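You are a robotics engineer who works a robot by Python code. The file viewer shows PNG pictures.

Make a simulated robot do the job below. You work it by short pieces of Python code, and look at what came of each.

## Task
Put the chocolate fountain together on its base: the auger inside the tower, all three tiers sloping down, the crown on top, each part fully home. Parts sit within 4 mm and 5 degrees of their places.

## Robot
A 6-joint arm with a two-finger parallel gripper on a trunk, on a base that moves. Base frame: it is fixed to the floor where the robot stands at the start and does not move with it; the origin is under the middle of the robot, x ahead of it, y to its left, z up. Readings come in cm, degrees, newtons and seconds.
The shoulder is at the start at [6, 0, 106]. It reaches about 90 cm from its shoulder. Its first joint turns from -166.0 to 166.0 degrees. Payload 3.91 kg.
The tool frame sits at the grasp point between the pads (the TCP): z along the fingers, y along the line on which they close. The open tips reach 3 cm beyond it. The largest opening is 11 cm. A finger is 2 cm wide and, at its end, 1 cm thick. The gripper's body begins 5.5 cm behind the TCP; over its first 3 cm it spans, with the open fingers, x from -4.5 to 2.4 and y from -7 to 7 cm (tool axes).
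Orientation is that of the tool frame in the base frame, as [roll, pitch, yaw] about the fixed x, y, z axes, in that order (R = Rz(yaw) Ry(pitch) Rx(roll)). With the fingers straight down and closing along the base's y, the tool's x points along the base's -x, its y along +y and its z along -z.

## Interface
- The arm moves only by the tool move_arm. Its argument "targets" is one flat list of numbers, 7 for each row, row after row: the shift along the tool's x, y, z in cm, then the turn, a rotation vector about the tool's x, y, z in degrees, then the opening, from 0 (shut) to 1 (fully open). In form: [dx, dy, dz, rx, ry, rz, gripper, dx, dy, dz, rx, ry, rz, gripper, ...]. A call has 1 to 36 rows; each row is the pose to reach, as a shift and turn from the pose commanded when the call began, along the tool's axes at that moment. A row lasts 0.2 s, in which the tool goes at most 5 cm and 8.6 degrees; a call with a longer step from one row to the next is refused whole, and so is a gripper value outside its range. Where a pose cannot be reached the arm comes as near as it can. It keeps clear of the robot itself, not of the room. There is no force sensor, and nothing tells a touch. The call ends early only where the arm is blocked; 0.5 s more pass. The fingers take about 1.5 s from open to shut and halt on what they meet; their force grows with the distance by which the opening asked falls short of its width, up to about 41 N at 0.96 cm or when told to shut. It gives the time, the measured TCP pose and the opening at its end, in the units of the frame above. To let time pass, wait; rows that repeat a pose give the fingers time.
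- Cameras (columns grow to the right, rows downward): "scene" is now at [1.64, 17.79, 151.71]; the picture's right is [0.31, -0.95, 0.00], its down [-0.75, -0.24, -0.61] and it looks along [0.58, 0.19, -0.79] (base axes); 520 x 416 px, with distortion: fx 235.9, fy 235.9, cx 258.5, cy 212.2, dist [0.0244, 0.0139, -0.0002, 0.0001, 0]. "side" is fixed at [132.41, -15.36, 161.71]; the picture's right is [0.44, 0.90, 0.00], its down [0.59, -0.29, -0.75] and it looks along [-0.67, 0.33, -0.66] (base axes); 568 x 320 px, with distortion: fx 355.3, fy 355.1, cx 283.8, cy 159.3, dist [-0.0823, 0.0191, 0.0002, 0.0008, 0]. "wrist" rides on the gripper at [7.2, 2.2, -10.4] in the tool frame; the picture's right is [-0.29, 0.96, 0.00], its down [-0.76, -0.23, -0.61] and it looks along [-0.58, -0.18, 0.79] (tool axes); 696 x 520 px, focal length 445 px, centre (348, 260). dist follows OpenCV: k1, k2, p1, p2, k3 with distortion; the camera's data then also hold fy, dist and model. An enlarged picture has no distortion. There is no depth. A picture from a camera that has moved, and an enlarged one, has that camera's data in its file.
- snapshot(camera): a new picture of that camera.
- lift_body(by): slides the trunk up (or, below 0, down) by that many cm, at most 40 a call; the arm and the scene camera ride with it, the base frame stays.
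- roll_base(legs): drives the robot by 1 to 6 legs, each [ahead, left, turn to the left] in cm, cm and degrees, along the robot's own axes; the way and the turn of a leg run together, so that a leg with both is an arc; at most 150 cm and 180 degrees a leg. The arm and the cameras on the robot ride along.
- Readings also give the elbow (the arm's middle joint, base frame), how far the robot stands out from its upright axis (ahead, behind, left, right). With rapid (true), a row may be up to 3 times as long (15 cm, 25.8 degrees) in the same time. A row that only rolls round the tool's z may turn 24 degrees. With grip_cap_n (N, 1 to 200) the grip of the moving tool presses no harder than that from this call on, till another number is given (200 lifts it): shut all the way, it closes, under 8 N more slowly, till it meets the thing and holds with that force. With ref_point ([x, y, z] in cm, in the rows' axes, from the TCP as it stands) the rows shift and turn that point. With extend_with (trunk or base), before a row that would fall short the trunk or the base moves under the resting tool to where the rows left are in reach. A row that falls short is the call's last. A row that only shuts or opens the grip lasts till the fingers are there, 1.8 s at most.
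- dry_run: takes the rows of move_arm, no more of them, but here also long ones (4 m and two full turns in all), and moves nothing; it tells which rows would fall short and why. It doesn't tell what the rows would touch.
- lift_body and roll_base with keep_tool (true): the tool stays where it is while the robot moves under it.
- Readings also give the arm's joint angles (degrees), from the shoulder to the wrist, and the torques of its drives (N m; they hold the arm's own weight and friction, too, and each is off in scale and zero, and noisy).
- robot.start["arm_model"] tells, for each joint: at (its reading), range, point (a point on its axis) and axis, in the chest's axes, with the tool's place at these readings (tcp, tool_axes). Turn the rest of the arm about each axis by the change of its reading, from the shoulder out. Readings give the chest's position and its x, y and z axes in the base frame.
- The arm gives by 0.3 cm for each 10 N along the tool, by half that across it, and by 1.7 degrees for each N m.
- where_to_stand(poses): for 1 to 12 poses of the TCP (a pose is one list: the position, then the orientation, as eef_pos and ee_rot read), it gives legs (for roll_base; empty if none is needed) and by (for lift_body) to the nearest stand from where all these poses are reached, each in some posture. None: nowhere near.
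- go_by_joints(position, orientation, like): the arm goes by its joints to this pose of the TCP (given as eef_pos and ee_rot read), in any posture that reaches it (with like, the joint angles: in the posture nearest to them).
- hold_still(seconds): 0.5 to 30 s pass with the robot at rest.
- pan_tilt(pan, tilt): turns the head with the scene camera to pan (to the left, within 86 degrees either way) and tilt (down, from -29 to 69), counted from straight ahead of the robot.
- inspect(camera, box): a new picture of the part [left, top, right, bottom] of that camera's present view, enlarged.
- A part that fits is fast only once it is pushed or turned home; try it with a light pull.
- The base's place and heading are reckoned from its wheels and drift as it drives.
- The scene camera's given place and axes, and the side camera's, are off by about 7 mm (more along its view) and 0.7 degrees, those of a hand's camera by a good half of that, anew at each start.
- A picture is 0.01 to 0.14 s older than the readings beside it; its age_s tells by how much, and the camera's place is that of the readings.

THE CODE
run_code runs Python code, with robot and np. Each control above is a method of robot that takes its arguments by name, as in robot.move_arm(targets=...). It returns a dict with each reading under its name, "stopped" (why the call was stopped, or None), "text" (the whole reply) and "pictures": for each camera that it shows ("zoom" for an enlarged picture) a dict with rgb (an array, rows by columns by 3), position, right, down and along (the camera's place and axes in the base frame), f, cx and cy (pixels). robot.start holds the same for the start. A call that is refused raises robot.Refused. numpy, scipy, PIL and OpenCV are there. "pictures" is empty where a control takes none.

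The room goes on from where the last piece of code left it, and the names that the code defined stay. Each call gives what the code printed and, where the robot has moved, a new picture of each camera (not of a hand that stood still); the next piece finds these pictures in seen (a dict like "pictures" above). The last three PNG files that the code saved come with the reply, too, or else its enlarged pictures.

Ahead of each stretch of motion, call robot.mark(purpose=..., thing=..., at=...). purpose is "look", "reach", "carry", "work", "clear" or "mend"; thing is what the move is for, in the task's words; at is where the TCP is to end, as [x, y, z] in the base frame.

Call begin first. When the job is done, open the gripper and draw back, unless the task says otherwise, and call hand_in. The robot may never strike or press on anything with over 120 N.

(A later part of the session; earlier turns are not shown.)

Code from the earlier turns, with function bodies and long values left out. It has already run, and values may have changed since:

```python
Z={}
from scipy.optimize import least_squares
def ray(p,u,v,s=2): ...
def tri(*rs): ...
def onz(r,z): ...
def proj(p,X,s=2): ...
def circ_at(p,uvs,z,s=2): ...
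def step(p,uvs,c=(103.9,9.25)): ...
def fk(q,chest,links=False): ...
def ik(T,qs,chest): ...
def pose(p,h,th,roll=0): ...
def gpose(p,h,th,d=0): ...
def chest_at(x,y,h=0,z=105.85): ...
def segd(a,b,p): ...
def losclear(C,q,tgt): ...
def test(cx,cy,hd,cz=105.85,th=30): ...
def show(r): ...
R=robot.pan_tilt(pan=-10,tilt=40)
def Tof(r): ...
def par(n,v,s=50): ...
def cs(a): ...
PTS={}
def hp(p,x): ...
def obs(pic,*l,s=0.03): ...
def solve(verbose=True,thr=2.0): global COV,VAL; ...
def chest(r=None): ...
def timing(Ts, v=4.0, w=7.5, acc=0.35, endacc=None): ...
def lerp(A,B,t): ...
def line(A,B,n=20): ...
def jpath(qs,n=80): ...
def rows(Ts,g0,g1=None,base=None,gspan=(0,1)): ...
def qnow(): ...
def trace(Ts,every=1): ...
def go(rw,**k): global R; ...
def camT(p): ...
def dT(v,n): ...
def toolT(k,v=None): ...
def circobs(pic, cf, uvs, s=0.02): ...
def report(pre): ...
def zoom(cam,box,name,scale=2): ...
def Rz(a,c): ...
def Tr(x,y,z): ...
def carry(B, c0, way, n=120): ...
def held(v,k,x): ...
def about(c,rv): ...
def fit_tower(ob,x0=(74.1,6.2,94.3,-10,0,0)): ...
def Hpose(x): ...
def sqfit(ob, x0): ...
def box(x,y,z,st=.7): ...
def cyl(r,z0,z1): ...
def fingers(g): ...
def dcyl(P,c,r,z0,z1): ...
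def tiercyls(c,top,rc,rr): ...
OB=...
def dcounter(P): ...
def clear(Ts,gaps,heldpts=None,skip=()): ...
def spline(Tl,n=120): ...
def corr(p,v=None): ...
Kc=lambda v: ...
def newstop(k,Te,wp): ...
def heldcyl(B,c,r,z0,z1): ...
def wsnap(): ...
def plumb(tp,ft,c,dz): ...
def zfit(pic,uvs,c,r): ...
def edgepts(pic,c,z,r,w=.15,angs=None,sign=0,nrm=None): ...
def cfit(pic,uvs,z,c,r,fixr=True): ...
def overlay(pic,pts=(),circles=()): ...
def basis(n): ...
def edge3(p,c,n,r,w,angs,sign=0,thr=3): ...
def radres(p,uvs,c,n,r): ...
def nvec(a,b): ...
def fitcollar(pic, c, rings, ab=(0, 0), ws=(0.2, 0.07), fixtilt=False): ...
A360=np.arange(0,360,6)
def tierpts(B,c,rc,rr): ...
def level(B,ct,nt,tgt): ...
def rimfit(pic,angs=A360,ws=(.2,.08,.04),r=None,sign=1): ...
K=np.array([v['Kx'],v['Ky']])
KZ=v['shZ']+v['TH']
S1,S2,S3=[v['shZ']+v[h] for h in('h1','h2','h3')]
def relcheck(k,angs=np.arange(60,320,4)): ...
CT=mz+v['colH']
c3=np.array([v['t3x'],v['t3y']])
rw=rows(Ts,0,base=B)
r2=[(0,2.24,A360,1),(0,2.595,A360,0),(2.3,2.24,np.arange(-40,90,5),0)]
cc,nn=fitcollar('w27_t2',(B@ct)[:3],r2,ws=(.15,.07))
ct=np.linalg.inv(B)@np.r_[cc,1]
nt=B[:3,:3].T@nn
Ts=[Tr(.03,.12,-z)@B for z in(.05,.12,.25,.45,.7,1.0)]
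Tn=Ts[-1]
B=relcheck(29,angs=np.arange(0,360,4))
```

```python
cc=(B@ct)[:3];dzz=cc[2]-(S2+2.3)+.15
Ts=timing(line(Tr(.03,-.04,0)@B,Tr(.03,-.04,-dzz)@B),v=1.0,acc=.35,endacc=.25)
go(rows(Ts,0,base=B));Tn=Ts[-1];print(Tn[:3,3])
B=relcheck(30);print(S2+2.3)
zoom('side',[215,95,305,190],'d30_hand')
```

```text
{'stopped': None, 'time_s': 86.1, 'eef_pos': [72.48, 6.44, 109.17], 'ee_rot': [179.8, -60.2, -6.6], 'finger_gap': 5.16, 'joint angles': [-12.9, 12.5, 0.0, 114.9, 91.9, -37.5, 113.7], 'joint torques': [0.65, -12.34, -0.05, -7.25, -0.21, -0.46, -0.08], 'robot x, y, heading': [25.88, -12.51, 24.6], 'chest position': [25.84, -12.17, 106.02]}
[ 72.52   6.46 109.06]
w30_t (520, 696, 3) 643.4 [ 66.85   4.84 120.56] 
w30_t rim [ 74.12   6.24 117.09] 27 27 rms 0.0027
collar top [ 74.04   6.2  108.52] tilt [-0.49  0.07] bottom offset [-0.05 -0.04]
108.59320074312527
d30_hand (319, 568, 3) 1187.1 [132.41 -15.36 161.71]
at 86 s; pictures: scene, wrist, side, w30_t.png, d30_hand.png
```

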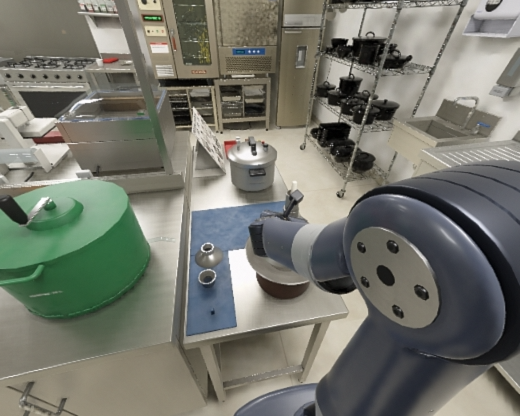

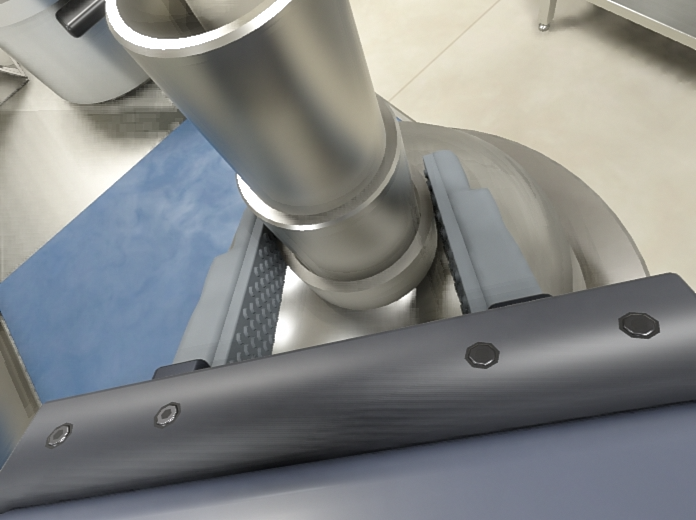

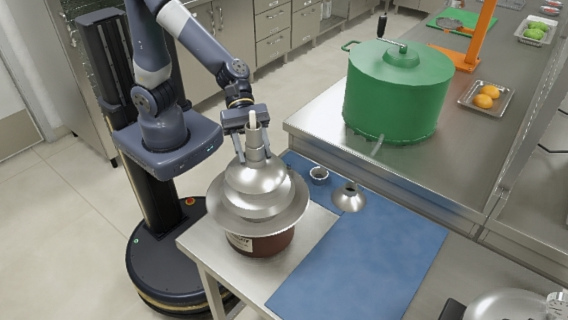

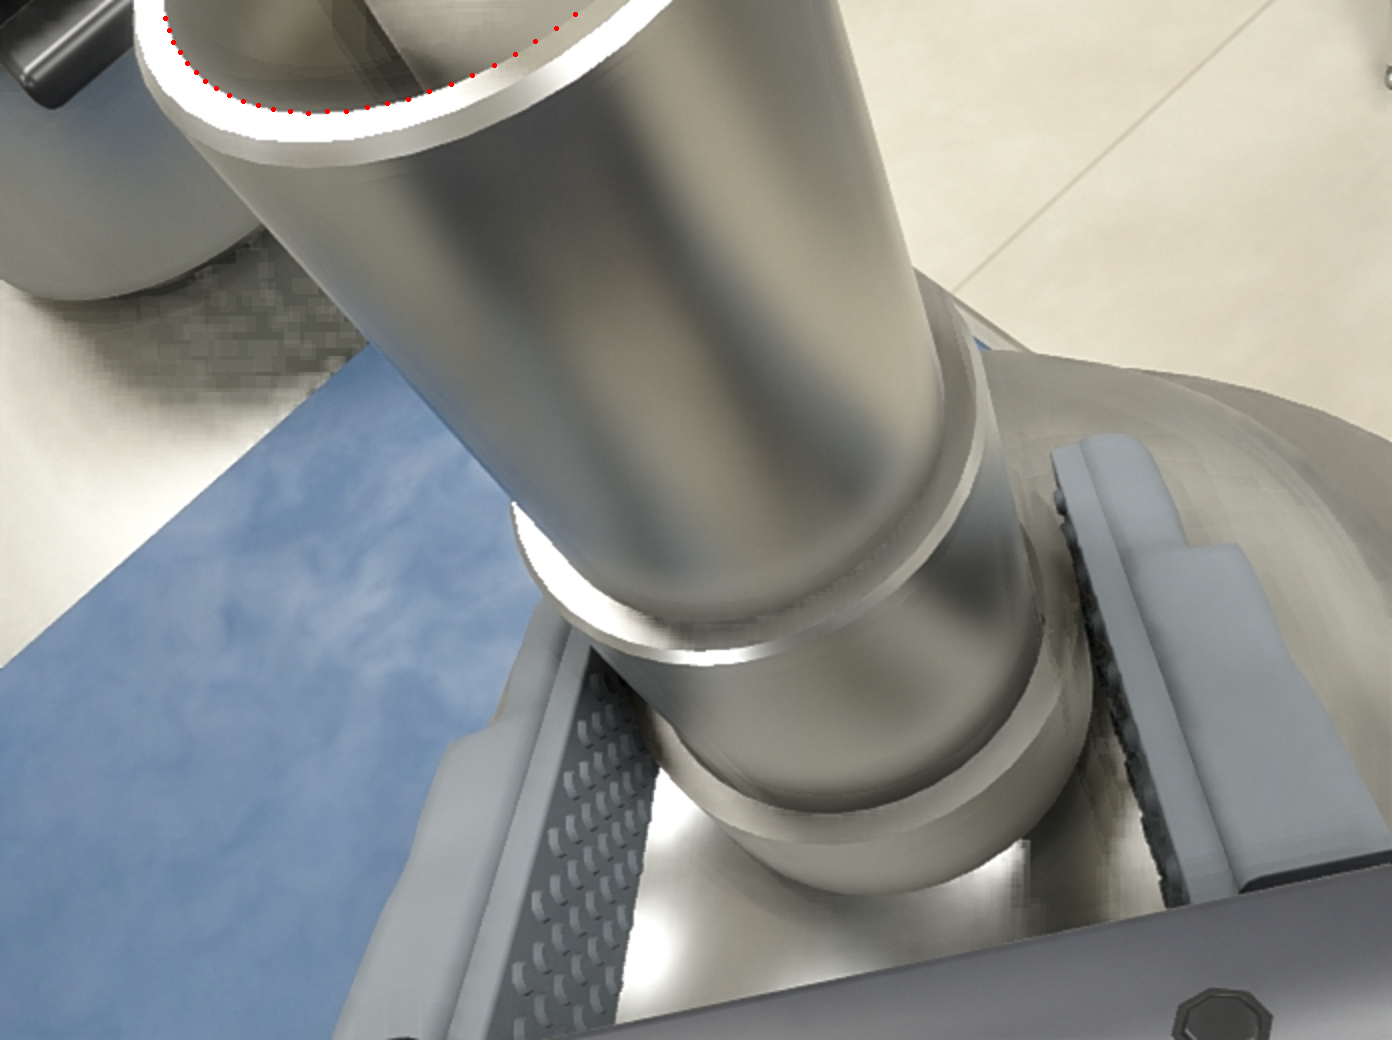

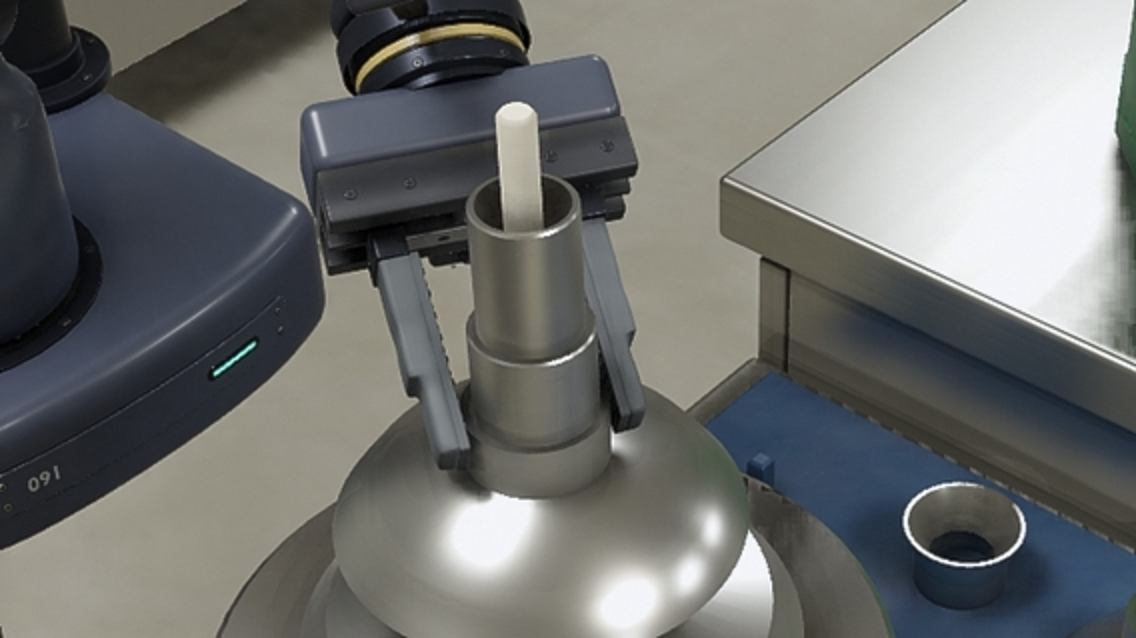

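```python
OB['t2']=[(K,2.6,103,108.55),(K,5,103,106.2),(K,7.4,103,104.8)]
B=Tn;Out=B@Tr(0,0,-7)
Pre=gpose((*c3,CT-.35),26,35,8.5)
T1=timing(line(B,Out),v=3.5,acc=.4,endacc=.5)
T2=timing(spline([Out,pose([65,13,112.5],0,31),pose([64.5,24,106],14,33),pose([66.8,31,95.5],24,35),Pre]),v=4.2,w=7,acc=.45,endacc=.3)
clear(T1,7.3);clear(T2,7.3);G=gpose((*c3,CT-.35),26,35,1.8);T3=line(Pre,G,4);trace(T1+T2+T3)
clear(T3,6.5)
print(robot.dry_run(targets=rows(T1+T2+T3,.66,base=B))['text'])
```

```text
{('fing', 'tower'): (1.4, 0), ('fing', 'auger'): (3.0, 0), ('fing', 't2'): (0.9, 0)}
{('fing', 'tower'): (3.3, 0), ('body', 'counter'): (3.5, 11), ('fing', 'counter'): (3.7, 10)}
0 [ 71.7   6.6 109.5] [-14.  11. 115.  94. -38. 112.] 0.0 wr [ 54.   9. 120.] cam [ 66.   5. 121.] fa 20.1
1 [ 69.8   6.8 110.6] [-17.   8. 117.  98. -41. 109.] 0.0 wr [ 52.   9. 121.] cam [ 64.   5. 122.] fa 22.0
2 [ 67.5   7.1 112. ] [-21.   4. 118. 102. -45. 106.] 0.0 wr [ 50.   9. 122.] cam [ 62.   6. 123.] fa 24.4
3 [ 66.5   7.2 112.6] [-23.   2. 118. 104. -46. 105.] 0.0 wr [ 49.   9. 123.] cam [ 61.   6. 124.] fa 25.4
4 [ 66.1   8.4 112.6] [-24.   3. 118. 104. -47. 105.] 0.0 wr [ 49.  10. 123.] cam [ 61.   7. 124.] fa 25.9
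5 [ 65.3  11.3 112.5] [-28.   4. 116. 105. -47. 104.] 0.0 wr [ 48.  12. 123.] cam [ 60.   9. 124.] fa 27.1
6 [ 64.8  15.1 112.1] [-31.   7. 114. 105. -45. 104.] 0.0 wr [ 47.  14. 123.] cam [ 60.  13. 124.] fa 28.0
7 [ 64.6  18.6 110.4] [-34.  12. 112. 103. -43. 107.] 0.0 wr [ 47.  16. 121.] cam [ 60.  16. 122.] fa 28.6
8 [ 64.5  21.8 108. ] [-35.  17. 111.  98. -40. 111.] 0.0 wr [ 48.  18. 119.] cam [ 60.  19. 120.] fa 29.2
9 [ 64.5  24.6 105.4] [-36.  22. 109.  93. -37. 116.] 0.0 wr [ 48.  20. 117.] cam [ 60.  21. 117.] fa 29.7
10 [ 65.   27.2 102.4] [-36.  28. 107.  86. -34. 121.] 0.0 wr [ 49.  22. 114.] cam [ 61.  24. 114.] fa 29.6
11 [65.8 29.3 99.2] [-35.  34. 105.  79. -32. 128.] 0.0 wr [ 50.  23. 111.] cam [ 62.  26. 111.] fa 29.2
12 [66.7 30.9 95.7] [-35.  40. 102.  70. -30. 135.] 0.0 wr [ 51.  24. 107.] cam [ 64.  27. 108.] fa 28.7
13 [67.6 31.9 92.8] [-34.  45. 100.  62. -30. 142.] 0.0 wr [ 52.  25. 105.] cam [ 65.  28. 105.] fa 28.1
14 [68.3 32.3 91. ] [-33.  48.  99.  58. -31. 145.] 0.0 wr [ 53.  25. 103.] cam [ 65.  28. 103.] fa 27.7
15 [68.6 32.5 90.2] [-33.  50.  98.  57. -31. 147.] 0.0 wr [ 53.  25. 102.] cam [ 66.  29. 102.] fa 27.5
16 [68.6 32.5 90.2] [-33.  50.  98.  57. -31. 147.] 0.0 wr [ 53.  25. 102.] cam [ 66.  29. 102.] fa 27.5
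17 [70.2 33.3 89. ] [-31.  53.  94.  56. -30. 147.] 0.0 wr [ 55.  26. 101.] cam [ 67.  29. 101.] fa 26.7
18 [71.9 34.1 87.7] [-30.  56.  91.  55. -29. 146.] 0.0 wr [57. 27. 99.] cam [ 69.  30. 100.] fa 26.0
19 [73.5 34.9 86.4] [-29.  59.  87.  55. -28. 146.] 0.0 wr [58. 28. 98.] cam [71. 31. 98.] fa 25.2
{('body', 'counter'): (3.2, 3), ('fing', 't3'): (0.3, 3), ('body', 'crown'): (1.7, 3), ('fing', 'table'): (3.4, 3)}
every row is in reach
at 86 s; pictures: scene, wrist, side
```

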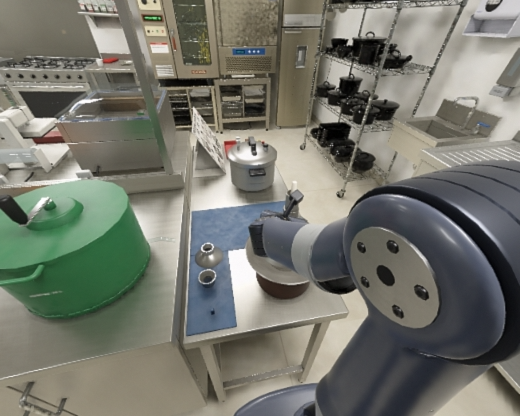

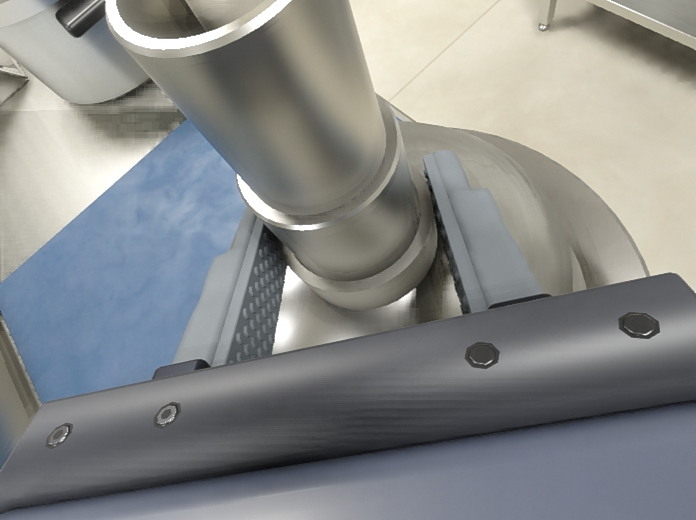

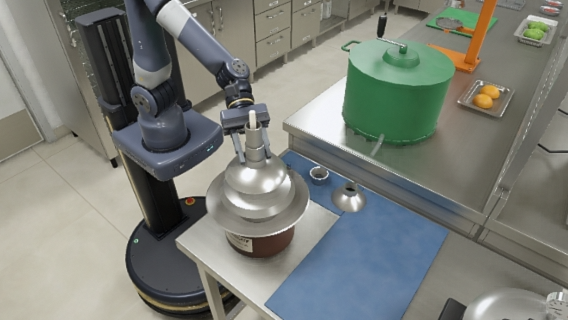

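```python
robot.mark(purpose='clear',thing='middle tier',at=Out[:3,3].round(1).tolist())
go([0,0,0,0,0,0,.66]+rows(T1,.66,base=B))
if R['stopped'] is None:
    robot.mark(purpose='reach',thing='smallest tier',at=Pre[:3,3].round(1).tolist())
    go(rows(T2,.66,base=Tof(R)));print(Pre[:3,3])
    zoom('wrist',[255,60,455,220],'w31_t3');newstop(31,Tof(R),Z['w31_t3'])
    r3=[(0,1.89,A360,1),(0,2.245,A360,0),(2.3,1.89,np.arange(-10,80,5),0)]
    cc,nn=fitcollar('w31_t3',np.r_[c3,CT],r3,ws=(.17,.07));print(c3,CT)
    zoom('side',[200,105,310,240],'d31_f')
```

```text
{'stopped': None, 'time_s': 87.9, 'eef_pos': [66.38, 6.87, 112.57], 'ee_rot': [179.7, -60.2, -6.6], 'finger_gap': 7.26, 'joint angles': [-22.2, 2.2, 0.0, 118.6, 103.4, -46.0, 105.2], 'joint torques': [0.48, -8.21, -0.23, -9.35, -0.56, -0.2, -0.06], 'robot x, y, heading': [25.88, -12.51, 24.6], 'chest position': [25.81, -12.19, 106.01]}
{'stopped': None, 'time_s': 91.2, 'eef_pos': [68.46, 32.49, 90.44], 'ee_rot': [179.9, -54.5, 25.8], 'finger_gap': 7.26, 'joint angles': [-32.8, 49.0, 0.0, 97.6, 58.8, -30.1, 144.8], 'joint torques': [0.21, -26.36, -0.19, -5.38, -0.26, -0.65, -0.03], 'robot x, y, heading': [25.88, -12.51, 24.6], 'chest position': [25.79, -12.26, 106.05]}
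[68.56 32.47 90.24]
w31_t3 (520, 696, 3) 1447.7 [ 65.51  28.81 102.38] 
w31_t3 collar [74.73 35.5  85.71 -0.12  0.05] n [60, 60, 18] inl 1.0 rms 0.0035
[74.82 35.52] 85.71338434556385
d31_f (319, 568, 3) 832.7 [132.41 -15.36 161.71]
at 91 s; pictures: scene, wrist, side, w31_t3.png, d31_f.png
```

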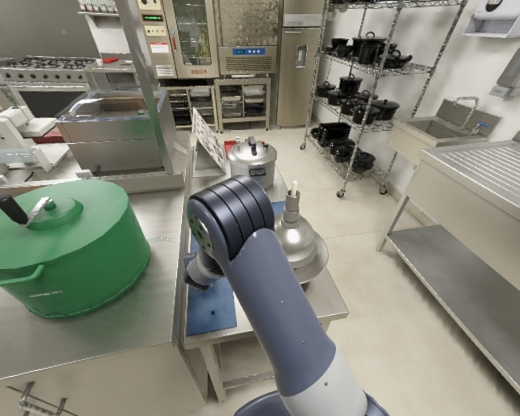

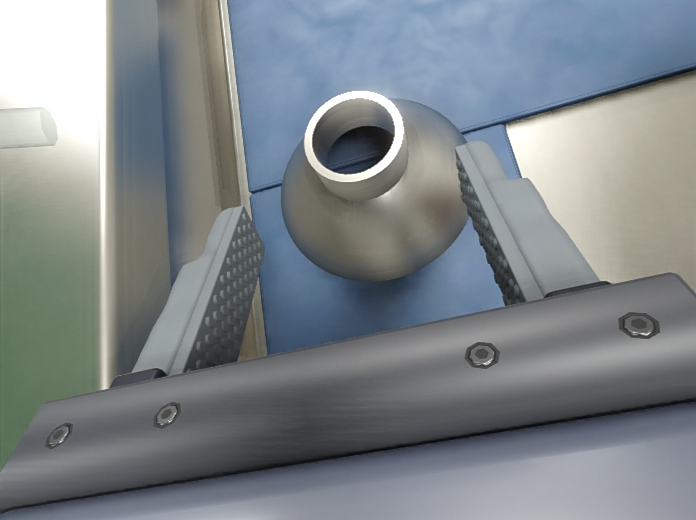

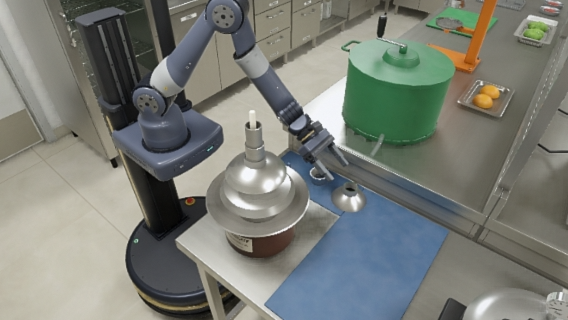

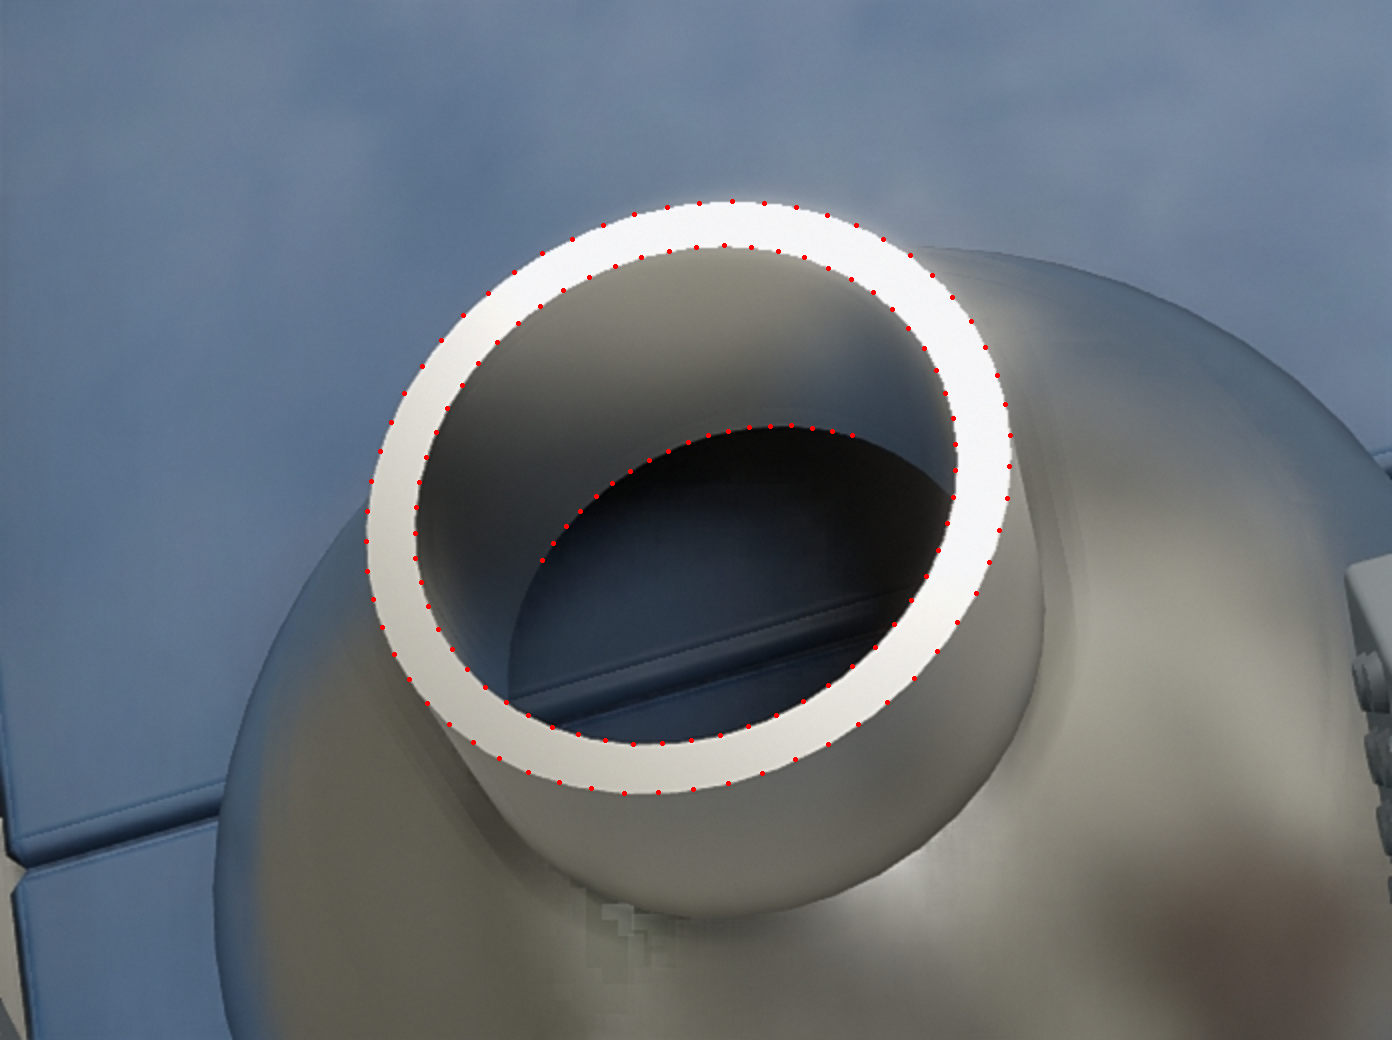

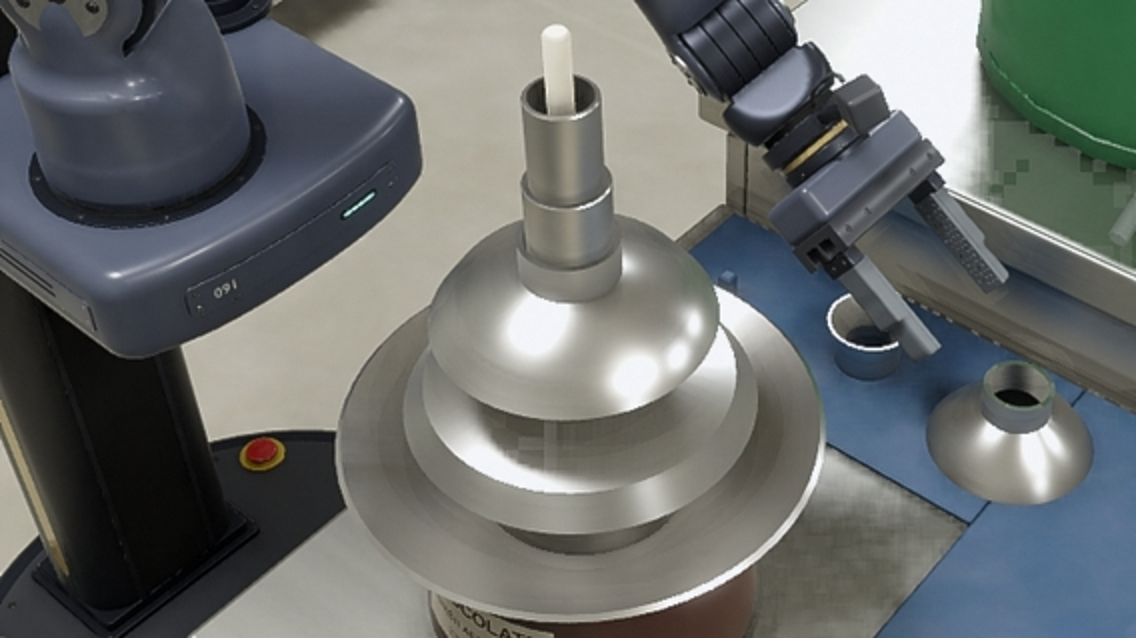

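```python
B=lerp(toolT(31),Pre,.4);G=gpose((74.76,35.51,CT-.35),26,35,1.8)
Ts=timing(line(B,G),v=2.5,acc=.4,endacc=.3)
rw=rows(Ts,.66,.55,base=B);rw+=rw[-7:]; rw+=rw[-7:-1]+[0.0]
robot.mark(purpose='reach',thing='smallest tier',at=G[:3,3].round(1).tolist())
go(rw,grip_cap_n=30);print(G[:3,3])
zoom('wrist',[220,100,520,340],'w32_t3');newstop(32,Tof(R),Z['w32_t3'])
cc,nn=fitcollar('w32_t3',np.r_[74.76,35.51,CT],r3,ws=(.17,.07))
B=toolT(32);ct=np.linalg.inv(B)@np.r_[cc,1];nt=B[:3,:3].T@nn;print(ct,nt)
c0=cc[:2];z0=cc[2];tu=-33
Ts=timing(carry(B,c0,[(c0[0],c0[1],3,0),(74.8,33.5,102-z0,tu*.25),(74.6,25.5,120-z0,tu*.65),(74.3,13,128-z0,tu*.95),(K[0],K[1]+.6,127.3-z0,tu),(K[0],K[1],124.5-z0,tu),(K[0],K[1],120.1-z0,tu)]),v=4.2,w=6,acc=.25,endacc=.2)
Ts.append(Ts[-1])
trace(Ts);clear(Ts,4.5,tierpts(B,cc,1.89,5.4),skip=('t3',))
rw=rows(Ts,0,base=B);print(robot.dry_run(targets=rw)['text'])
```

```text
{'stopped': None, 'time_s': 93.9, 'eef_pos': [73.55, 34.95, 86.31], 'ee_rot': [-179.8, -54.8, 26.0], 'finger_gap': 4.45, 'joint angles': [-29.1, 58.5, 0.0, 86.9, 54.5, -27.6, 145.8], 'joint torques': [-0.45, -29.22, -0.02, -6.58, -0.16, -0.83, -0.04], 'robot x, y, heading': [25.88, -12.51, 24.6], 'chest position': [25.81, -12.24, 106.05]}
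[73.43 34.86 86.4 ]
w32_t3 (520, 696, 3) 965.1 [70.56 31.05 98.29] 
w32_t3 collar [74.78 35.6  85.7  -0.1  -0.02] n [60, 60, 18] inl 0.98 rms 0.004
[ 0.28 -0.    1.54  1.  ] [ 0.82 -0.   -0.58]
0 [73.5 35.  87.1] [-29.  58.  87.  56. -27. 144.] 0.0 wr [58. 28. 99.] cam [71. 31. 99.] fa 25.2
1 [73.5 35.  88.8] [-29.  55.  87.  59. -26. 141.] 0.0 wr [ 58.  28. 101.] cam [ 71.  31. 101.] fa 25.2
2 [73.5 34.9 91.5] [-29.  52.  88.  65. -25. 134.] 0.0 wr [ 58.  28. 103.] cam [ 71.  31. 103.] fa 25.2
3 [73.5 34.5 95.3] [-30.  47.  88.  77. -25. 123.] 0.0 wr [ 58.  28. 107.] cam [ 70.  31. 107.] fa 25.5
4 [73.5 33.8 99.3] [-30.  42.  88.  91. -27. 111.] 0.0 wr [ 58.  28. 111.] cam [ 70.  30. 111.] fa 25.8
5 [ 73.4  32.9 103.3] [-30.  38.  87. 102. -31. 100.] 0.0 wr [ 57.  28. 115.] cam [ 70.  29. 115.] fa 26.0
6 [ 73.4  31.9 107.2] [-30.  33.  86. 111. -34.  92.] 0.0 wr [ 57.  28. 119.] cam [ 70.  29. 119.] fa 26.2
7 [ 73.4  30.6 111.1] [-30.  29.  84. 117. -38.  85.] 0.0 wr [ 57.  27. 123.] cam [ 70.  27. 123.] fa 26.4
8 [ 73.3  29.  114.8] [-30.  26.  83. 122. -43.  79.] 0.0 wr [ 57.  26. 127.] cam [ 69.  26. 127.] fa 26.7
9 [ 73.2  27.  118.4] [-29.  22.  81. 126. -47.  75.] 0.0 wr [ 57.  25. 130.] cam [ 69.  24. 130.] fa 27.2
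10 [ 73.2  24.6 121.6] [-28.  19.  80. 128. -52.  71.] 0.0 wr [ 56.  23. 133.] cam [ 69.  22. 133.] fa 27.6
11 [ 73.1  21.7 124.5] [-26.  15.  79. 130. -55.  69.] 0.0 wr [ 56.  21. 136.] cam [ 69.  19. 136.] fa 27.9
12 [ 73.   18.4 126.9] [-24.  12.  79. 132. -58.  66.] 0.0 wr [ 56.  19. 139.] cam [ 69.  16. 139.] fa 28.2
13 [ 72.9  14.7 128.5] [-21.   8.  81. 133. -59.  63.] 0.0 wr [ 56.  16. 140.] cam [ 68.  13. 140.] fa 28.0
14 [ 72.8  10.6 128.6] [-17.   4.  85. 134. -57.  61.] 0.0 wr [ 56.  12. 140.] cam [ 68.   9. 140.] fa 27.1
15 [ 72.7   6.9 127.9] [-12.   1.  89. 136. -54.  59.] 0.0 wr [ 56.   9. 140.] cam [ 68.   5. 140.] fa 26.1
16 [ 72.7   6.4 124.9] [-11.   1.  94. 133. -50.  63.] 0.0 wr [ 56.   8. 137.] cam [ 68.   5. 137.] fa 24.0
17 [ 72.7   6.4 122.7] [-11.   1.  97. 131. -47.  66.] 0.0 wr [ 56.   8. 135.] cam [ 68.   5. 135.] fa 22.6
18 [ 72.7   6.4 121.3] [-11.   2.  99. 129. -46.  69.] 0.0 wr [ 56.   8. 133.] cam [ 68.   5. 133.] fa 21.9
19 [ 72.7   6.4 120.8] [-11.   2. 100. 128. -45.  70.] 0.0 wr [ 56.   8. 133.] cam [ 68.   5. 133.] fa 21.5
20 [ 72.7   6.4 120.8] [-11.   2. 100. 128. -45.  70.] 0.0 wr [ 56.   8. 133.] cam [ 68.   5. 133.] fa 21.5
{('body', 'crown'): (2.4, 0), ('body', 'counter'): (3.1, 0), ('held', 'crown'): (3.3, 0), ('held', 'table'): (0.6, 0), ('held', 'counter'): (3.4, 0), ('held', 'auger'): (1.2, 20), ('fing', 'auger'): (1.5, 17), ('fing', 'tower'): (1.2, 19), ('held', 'tower'): (0.8, 20)}
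every row is in reach
at 94 s; pictures: scene, wrist, side, w32_t3.png
```

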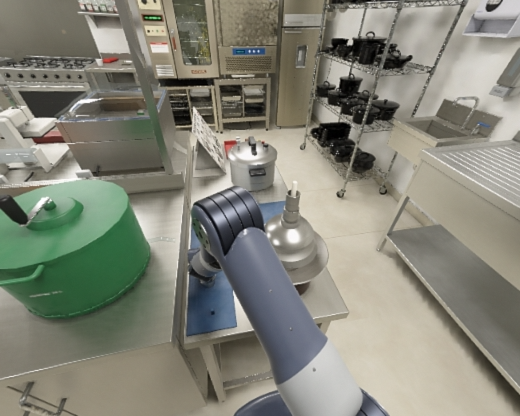

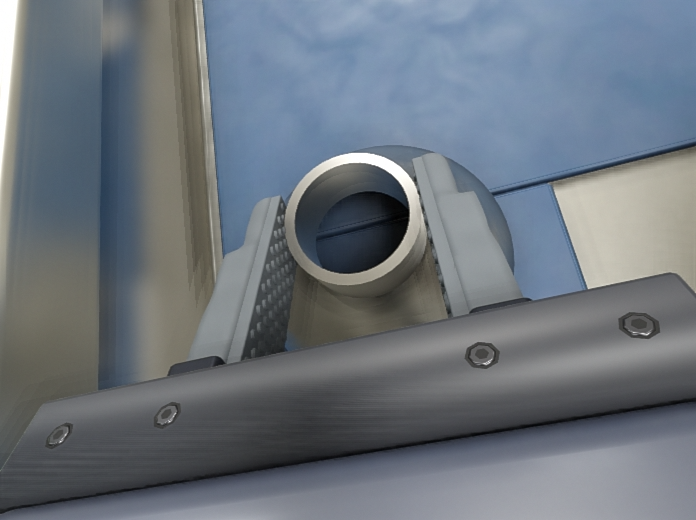

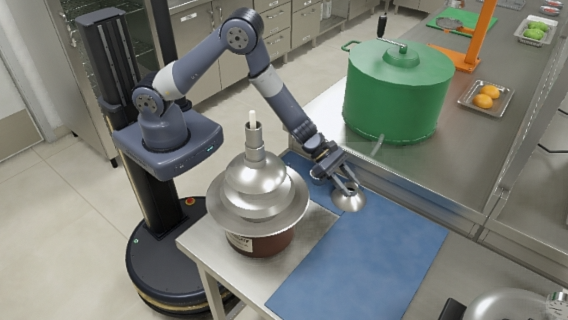

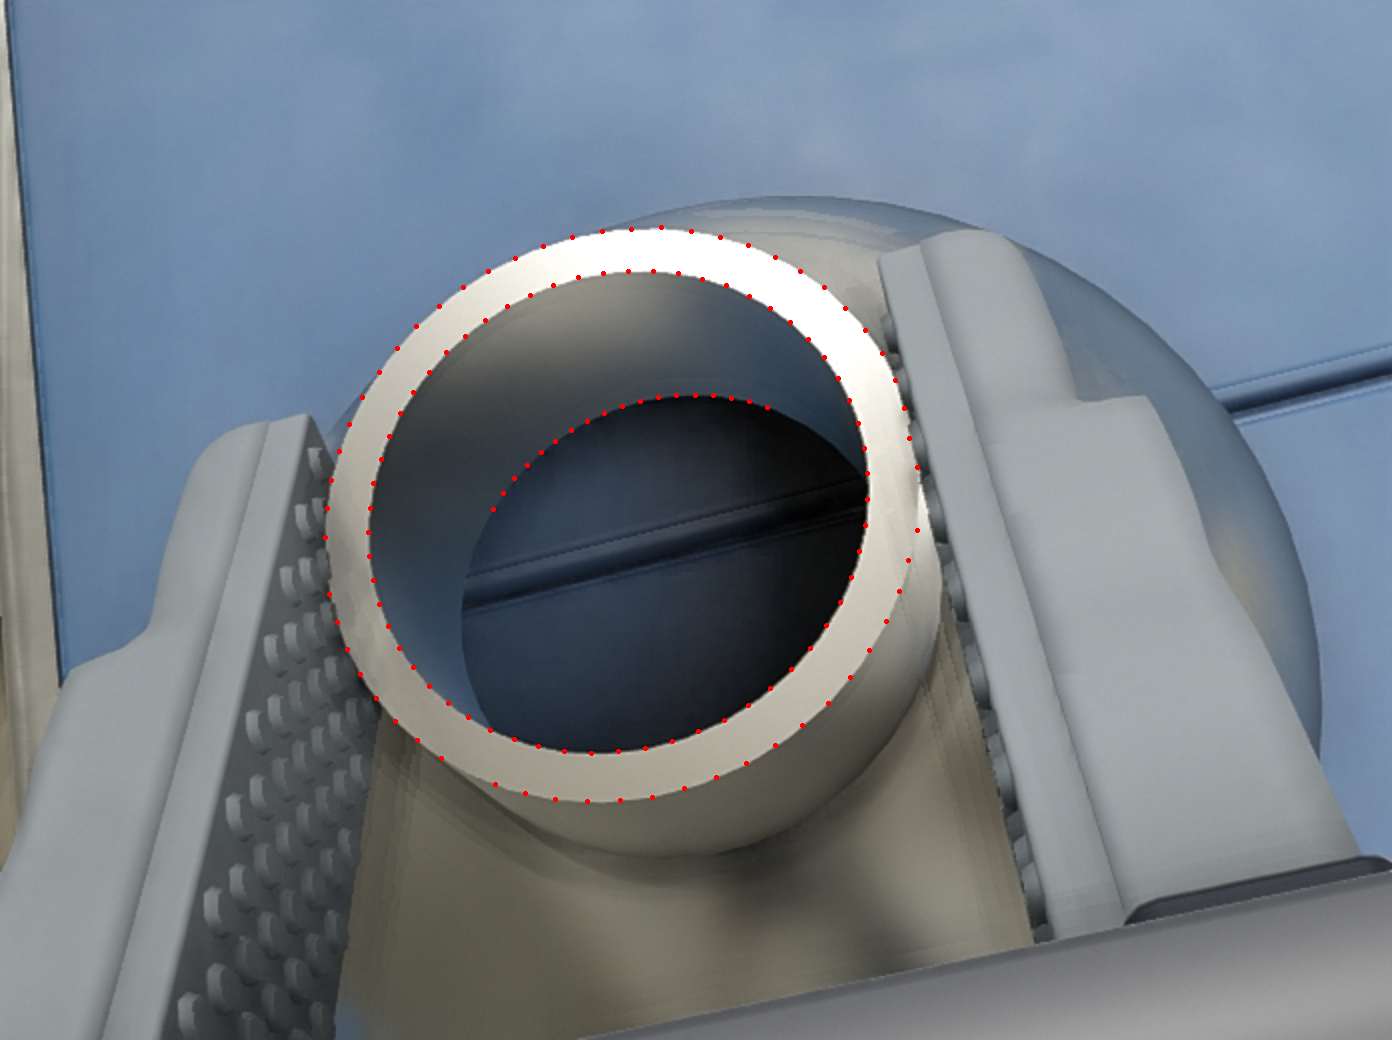

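```python
robot.mark(purpose='carry',thing='smallest tier',at=Ts[-1][:3,3].round(1).tolist())
go(rw);Tn=Ts[-1];print(Tn[:3,3])
zoom('side',[215,65,295,135],'d33_hand')
zoom('wrist',[270,140,450,300],'w33_t3');newstop(33,Tof(R),Z['w33_t3'])
r3=[(0,1.89,A360,1),(0,2.245,A360,0),(2.3,1.89,np.arange(-40,80,5),0)]
B=toolT(33);cc,nn=fitcollar('w33_t3',(B@ct)[:3],r3,ws=(.12,.06));print(np.linalg.inv(B)@np.r_[cc,1],B[:3,:3].T@nn)
zoom('wrist',[270,140,450,300],'w33_raw')
```

```text
{'stopped': None, 'time_s': 99.2, 'eef_pos': [72.73, 6.42, 120.67], 'ee_rot': [-179.5, -54.7, -6.9], 'finger_gap': 4.44, 'joint angles': [-11.2, 2.3, 0.0, 99.8, 128.6, -44.7, 69.8], 'joint torques': [-0.34, -11.24, -0.26, -11.4, -0.59, 0.38, 0.02], 'robot x, y, heading': [25.88, -12.51, 24.6], 'chest position': [25.76, -12.27, 105.98]}
[ 72.7    6.4  120.76]
d33_hand (319, 568, 3) 1598.3 [132.41 -15.36 161.71] 
w33_t3 (520, 696, 3) 1447.7 [ 68.09   4.67 132.6 ] 
w33_t3 collar [ 74.1    6.26 120.04  -0.04  -0.19] n [60, 57, 19] inl 0.96 rms 0.0069
[0.3  0.   1.54 1.  ] [ 0.82 -0.   -0.58]
w33_raw (520, 696, 3) 1447.7 [ 68.09   4.67 132.6 ]
at 99 s; pictures: scene, wrist, side, d33_hand.png, w33_t3.png, w33_raw.png
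```

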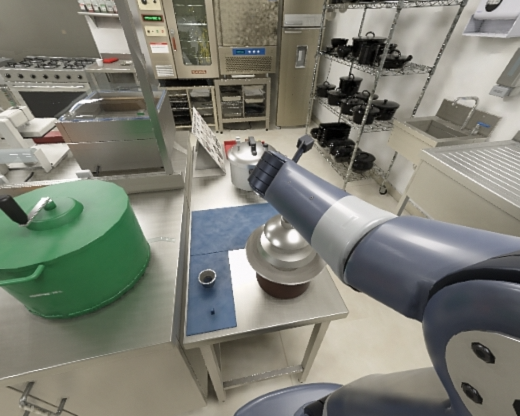

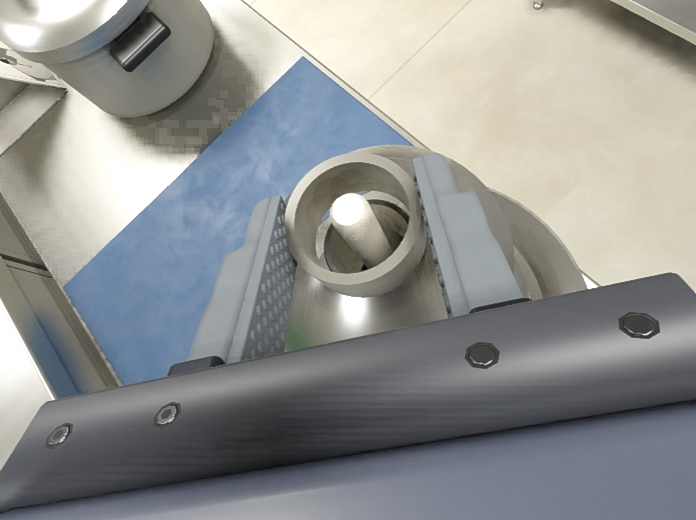

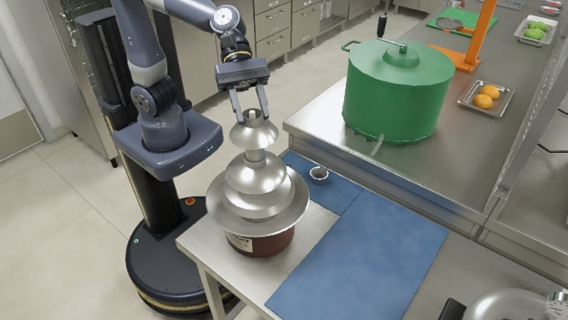

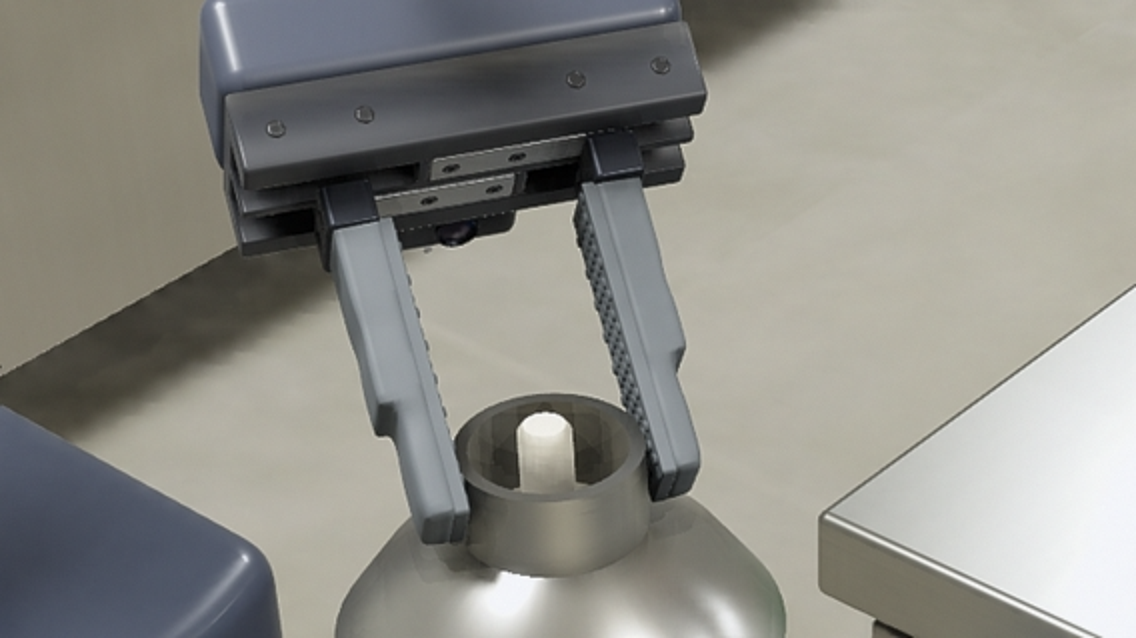

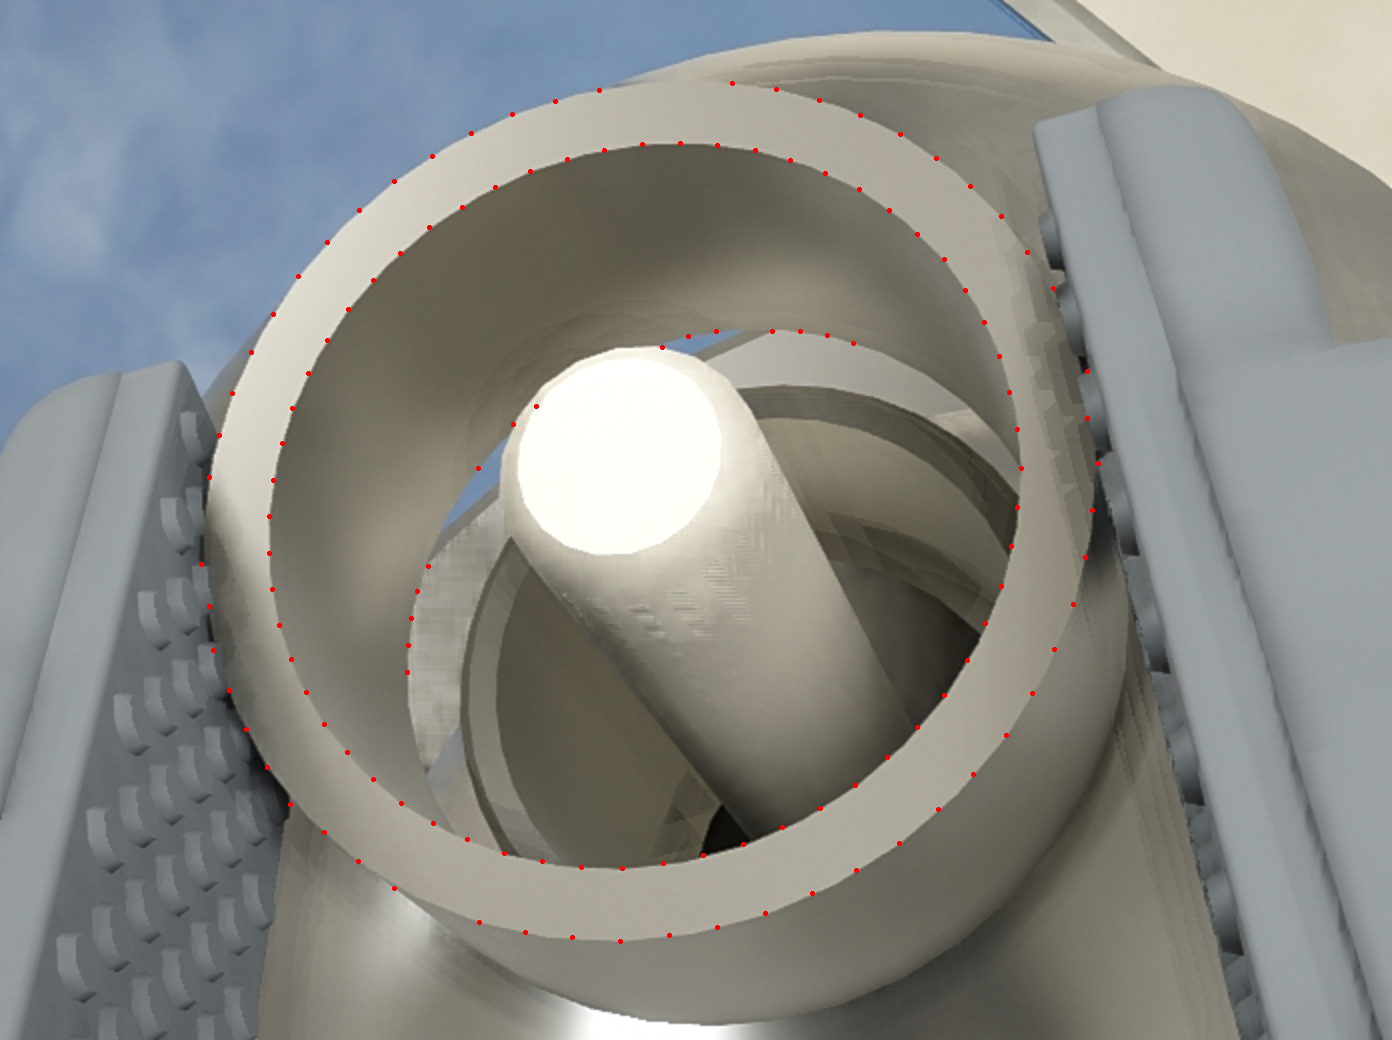

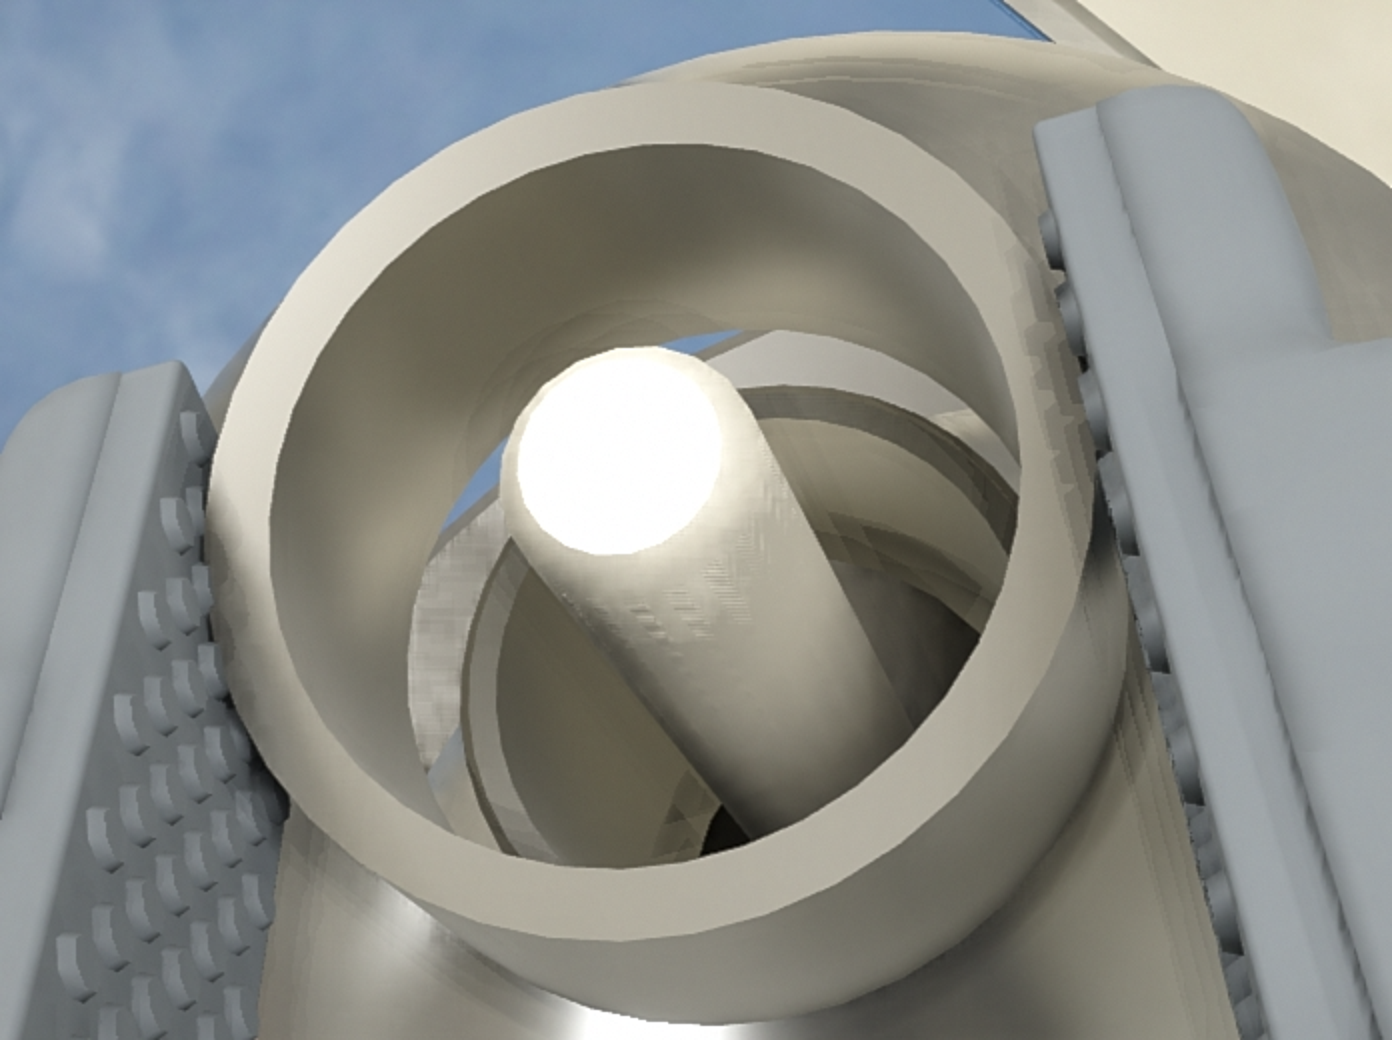

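```python
ct=np.linalg.inv(B)@np.r_[cc,1];nt=B[:3,:3].T@nn
def stopfit(k,wpic,rimuv,dpic,scr,r=None):
    # refine only this stop: tower rim (wrist) + screws (side)
    v=dict(VAL);ns=[f'S{k}t{i}' for i in range(3)]+[f'S{k}r{i}' for i in range(3)]
    def f(x):
        v.update(zip(ns,x));p=corr(Z[wpic],v);res=list(radres(p,rimuv,np.r_[K,KZ],np.array([0,0,1.]),r or VAL['ri'])/.012)
        q=corr(Z[dpic],v)
        for n,u,w in scr:
            X=PTS[n](v,q);res+=list((proj(q,X)[0]-[u,w])/2/q['f']*((X-q['position'])@q['along'])/.03)
        return np.r_[res,x[:3]/.08,x[3:]/.1]
    s=least_squares(f,np.zeros(6));VAL.update(zip(ns,s.x));print(s.x,s.fun.round(1));return toolT(k)
B=stopfit(33,'w33_raw',[(497,700),(503,640),(525,570),(503,760),(525,815),(553,857),(780,418),(850,425),(920,455),(970,497),(1005,553)],'d33_hand',[('sppo',277,129),('sppi',364,114),('spni',576,78),('spno',660,65)])
cc=(B@ct)[:3];nn=B[:3,:3]@nt;print('collar top',cc,'tilt',nn[:2]*57.3,'bottom offset',(cc-2.3*nn)[:2]-K)
```

```text
[-0.   -0.01 -0.   -0.01 -0.02 -0.  ] [-0.7 -1.   0.6  0.9  1.5  2.5 -0.6  0.7  1.3  1.5  0.4 -1.2 -0.1  0.4
  0.2 -0.3  1.3  0.5  0.6 -0.  -0.1 -0.  -0.1 -0.2 -0. ]
collar top [ 74.1    6.27 120.04] tilt [-0.02 -0.19] bottom offset [-0.01  0.04]
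at 99 s; pictures: none, as the robot has not moved
```

```python
Ts=[Tr(0,-.03,-z)@B for z in(.15,.35,.55,.8,1.1,1.4)]
robot.mark(purpose='carry',thing='smallest tier',at=level(B,ct,nt,(*K,S3+2.3))[:3,3].round(1).tolist())
go(rows(Ts,0,base=B));Tn=Ts[-1];print(Tn[:3,3])
zoom('wrist',[270,140,450,300],'w34_t3');newstop(34,Tof(R),Z['w34_t3'])
B=toolT(34);cc,nn=fitcollar('w34_t3',(B@ct)[:3],r3[:2],ws=(.12,.06));print(np.linalg.inv(B)@np.r_[cc,1],B[:3,:3].T@nn)
```

```text
{'stopped': None, 'time_s': 100.7, 'eef_pos': [72.57, 6.39, 119.23], 'ee_rot': [-179.5, -54.7, -6.9], 'finger_gap': 4.44, 'joint angles': [-11.2, 2.9, 0.0, 101.8, 126.5, -43.1, 72.7], 'joint torques': [0.3, -12.19, 0.04, -11.13, -0.47, 0.31, -0.08], 'robot x, y, heading': [25.88, -12.51, 24.6], 'chest position': [25.76, -12.27, 105.98]}
[ 72.68   6.4  119.28]
w34_t3 (520, 696, 3) 1447.7 [ 67.99   4.65 131.18] 
w34_t3 collar [ 73.97   6.23 118.63   0.29  -0.07] n [60, 57] inl 0.96 rms 0.0053
[0.31 0.   1.52 1.  ] [ 0.82 -0.   -0.57]
at 101 s; pictures: scene, wrist, side, w34_t3.png
```

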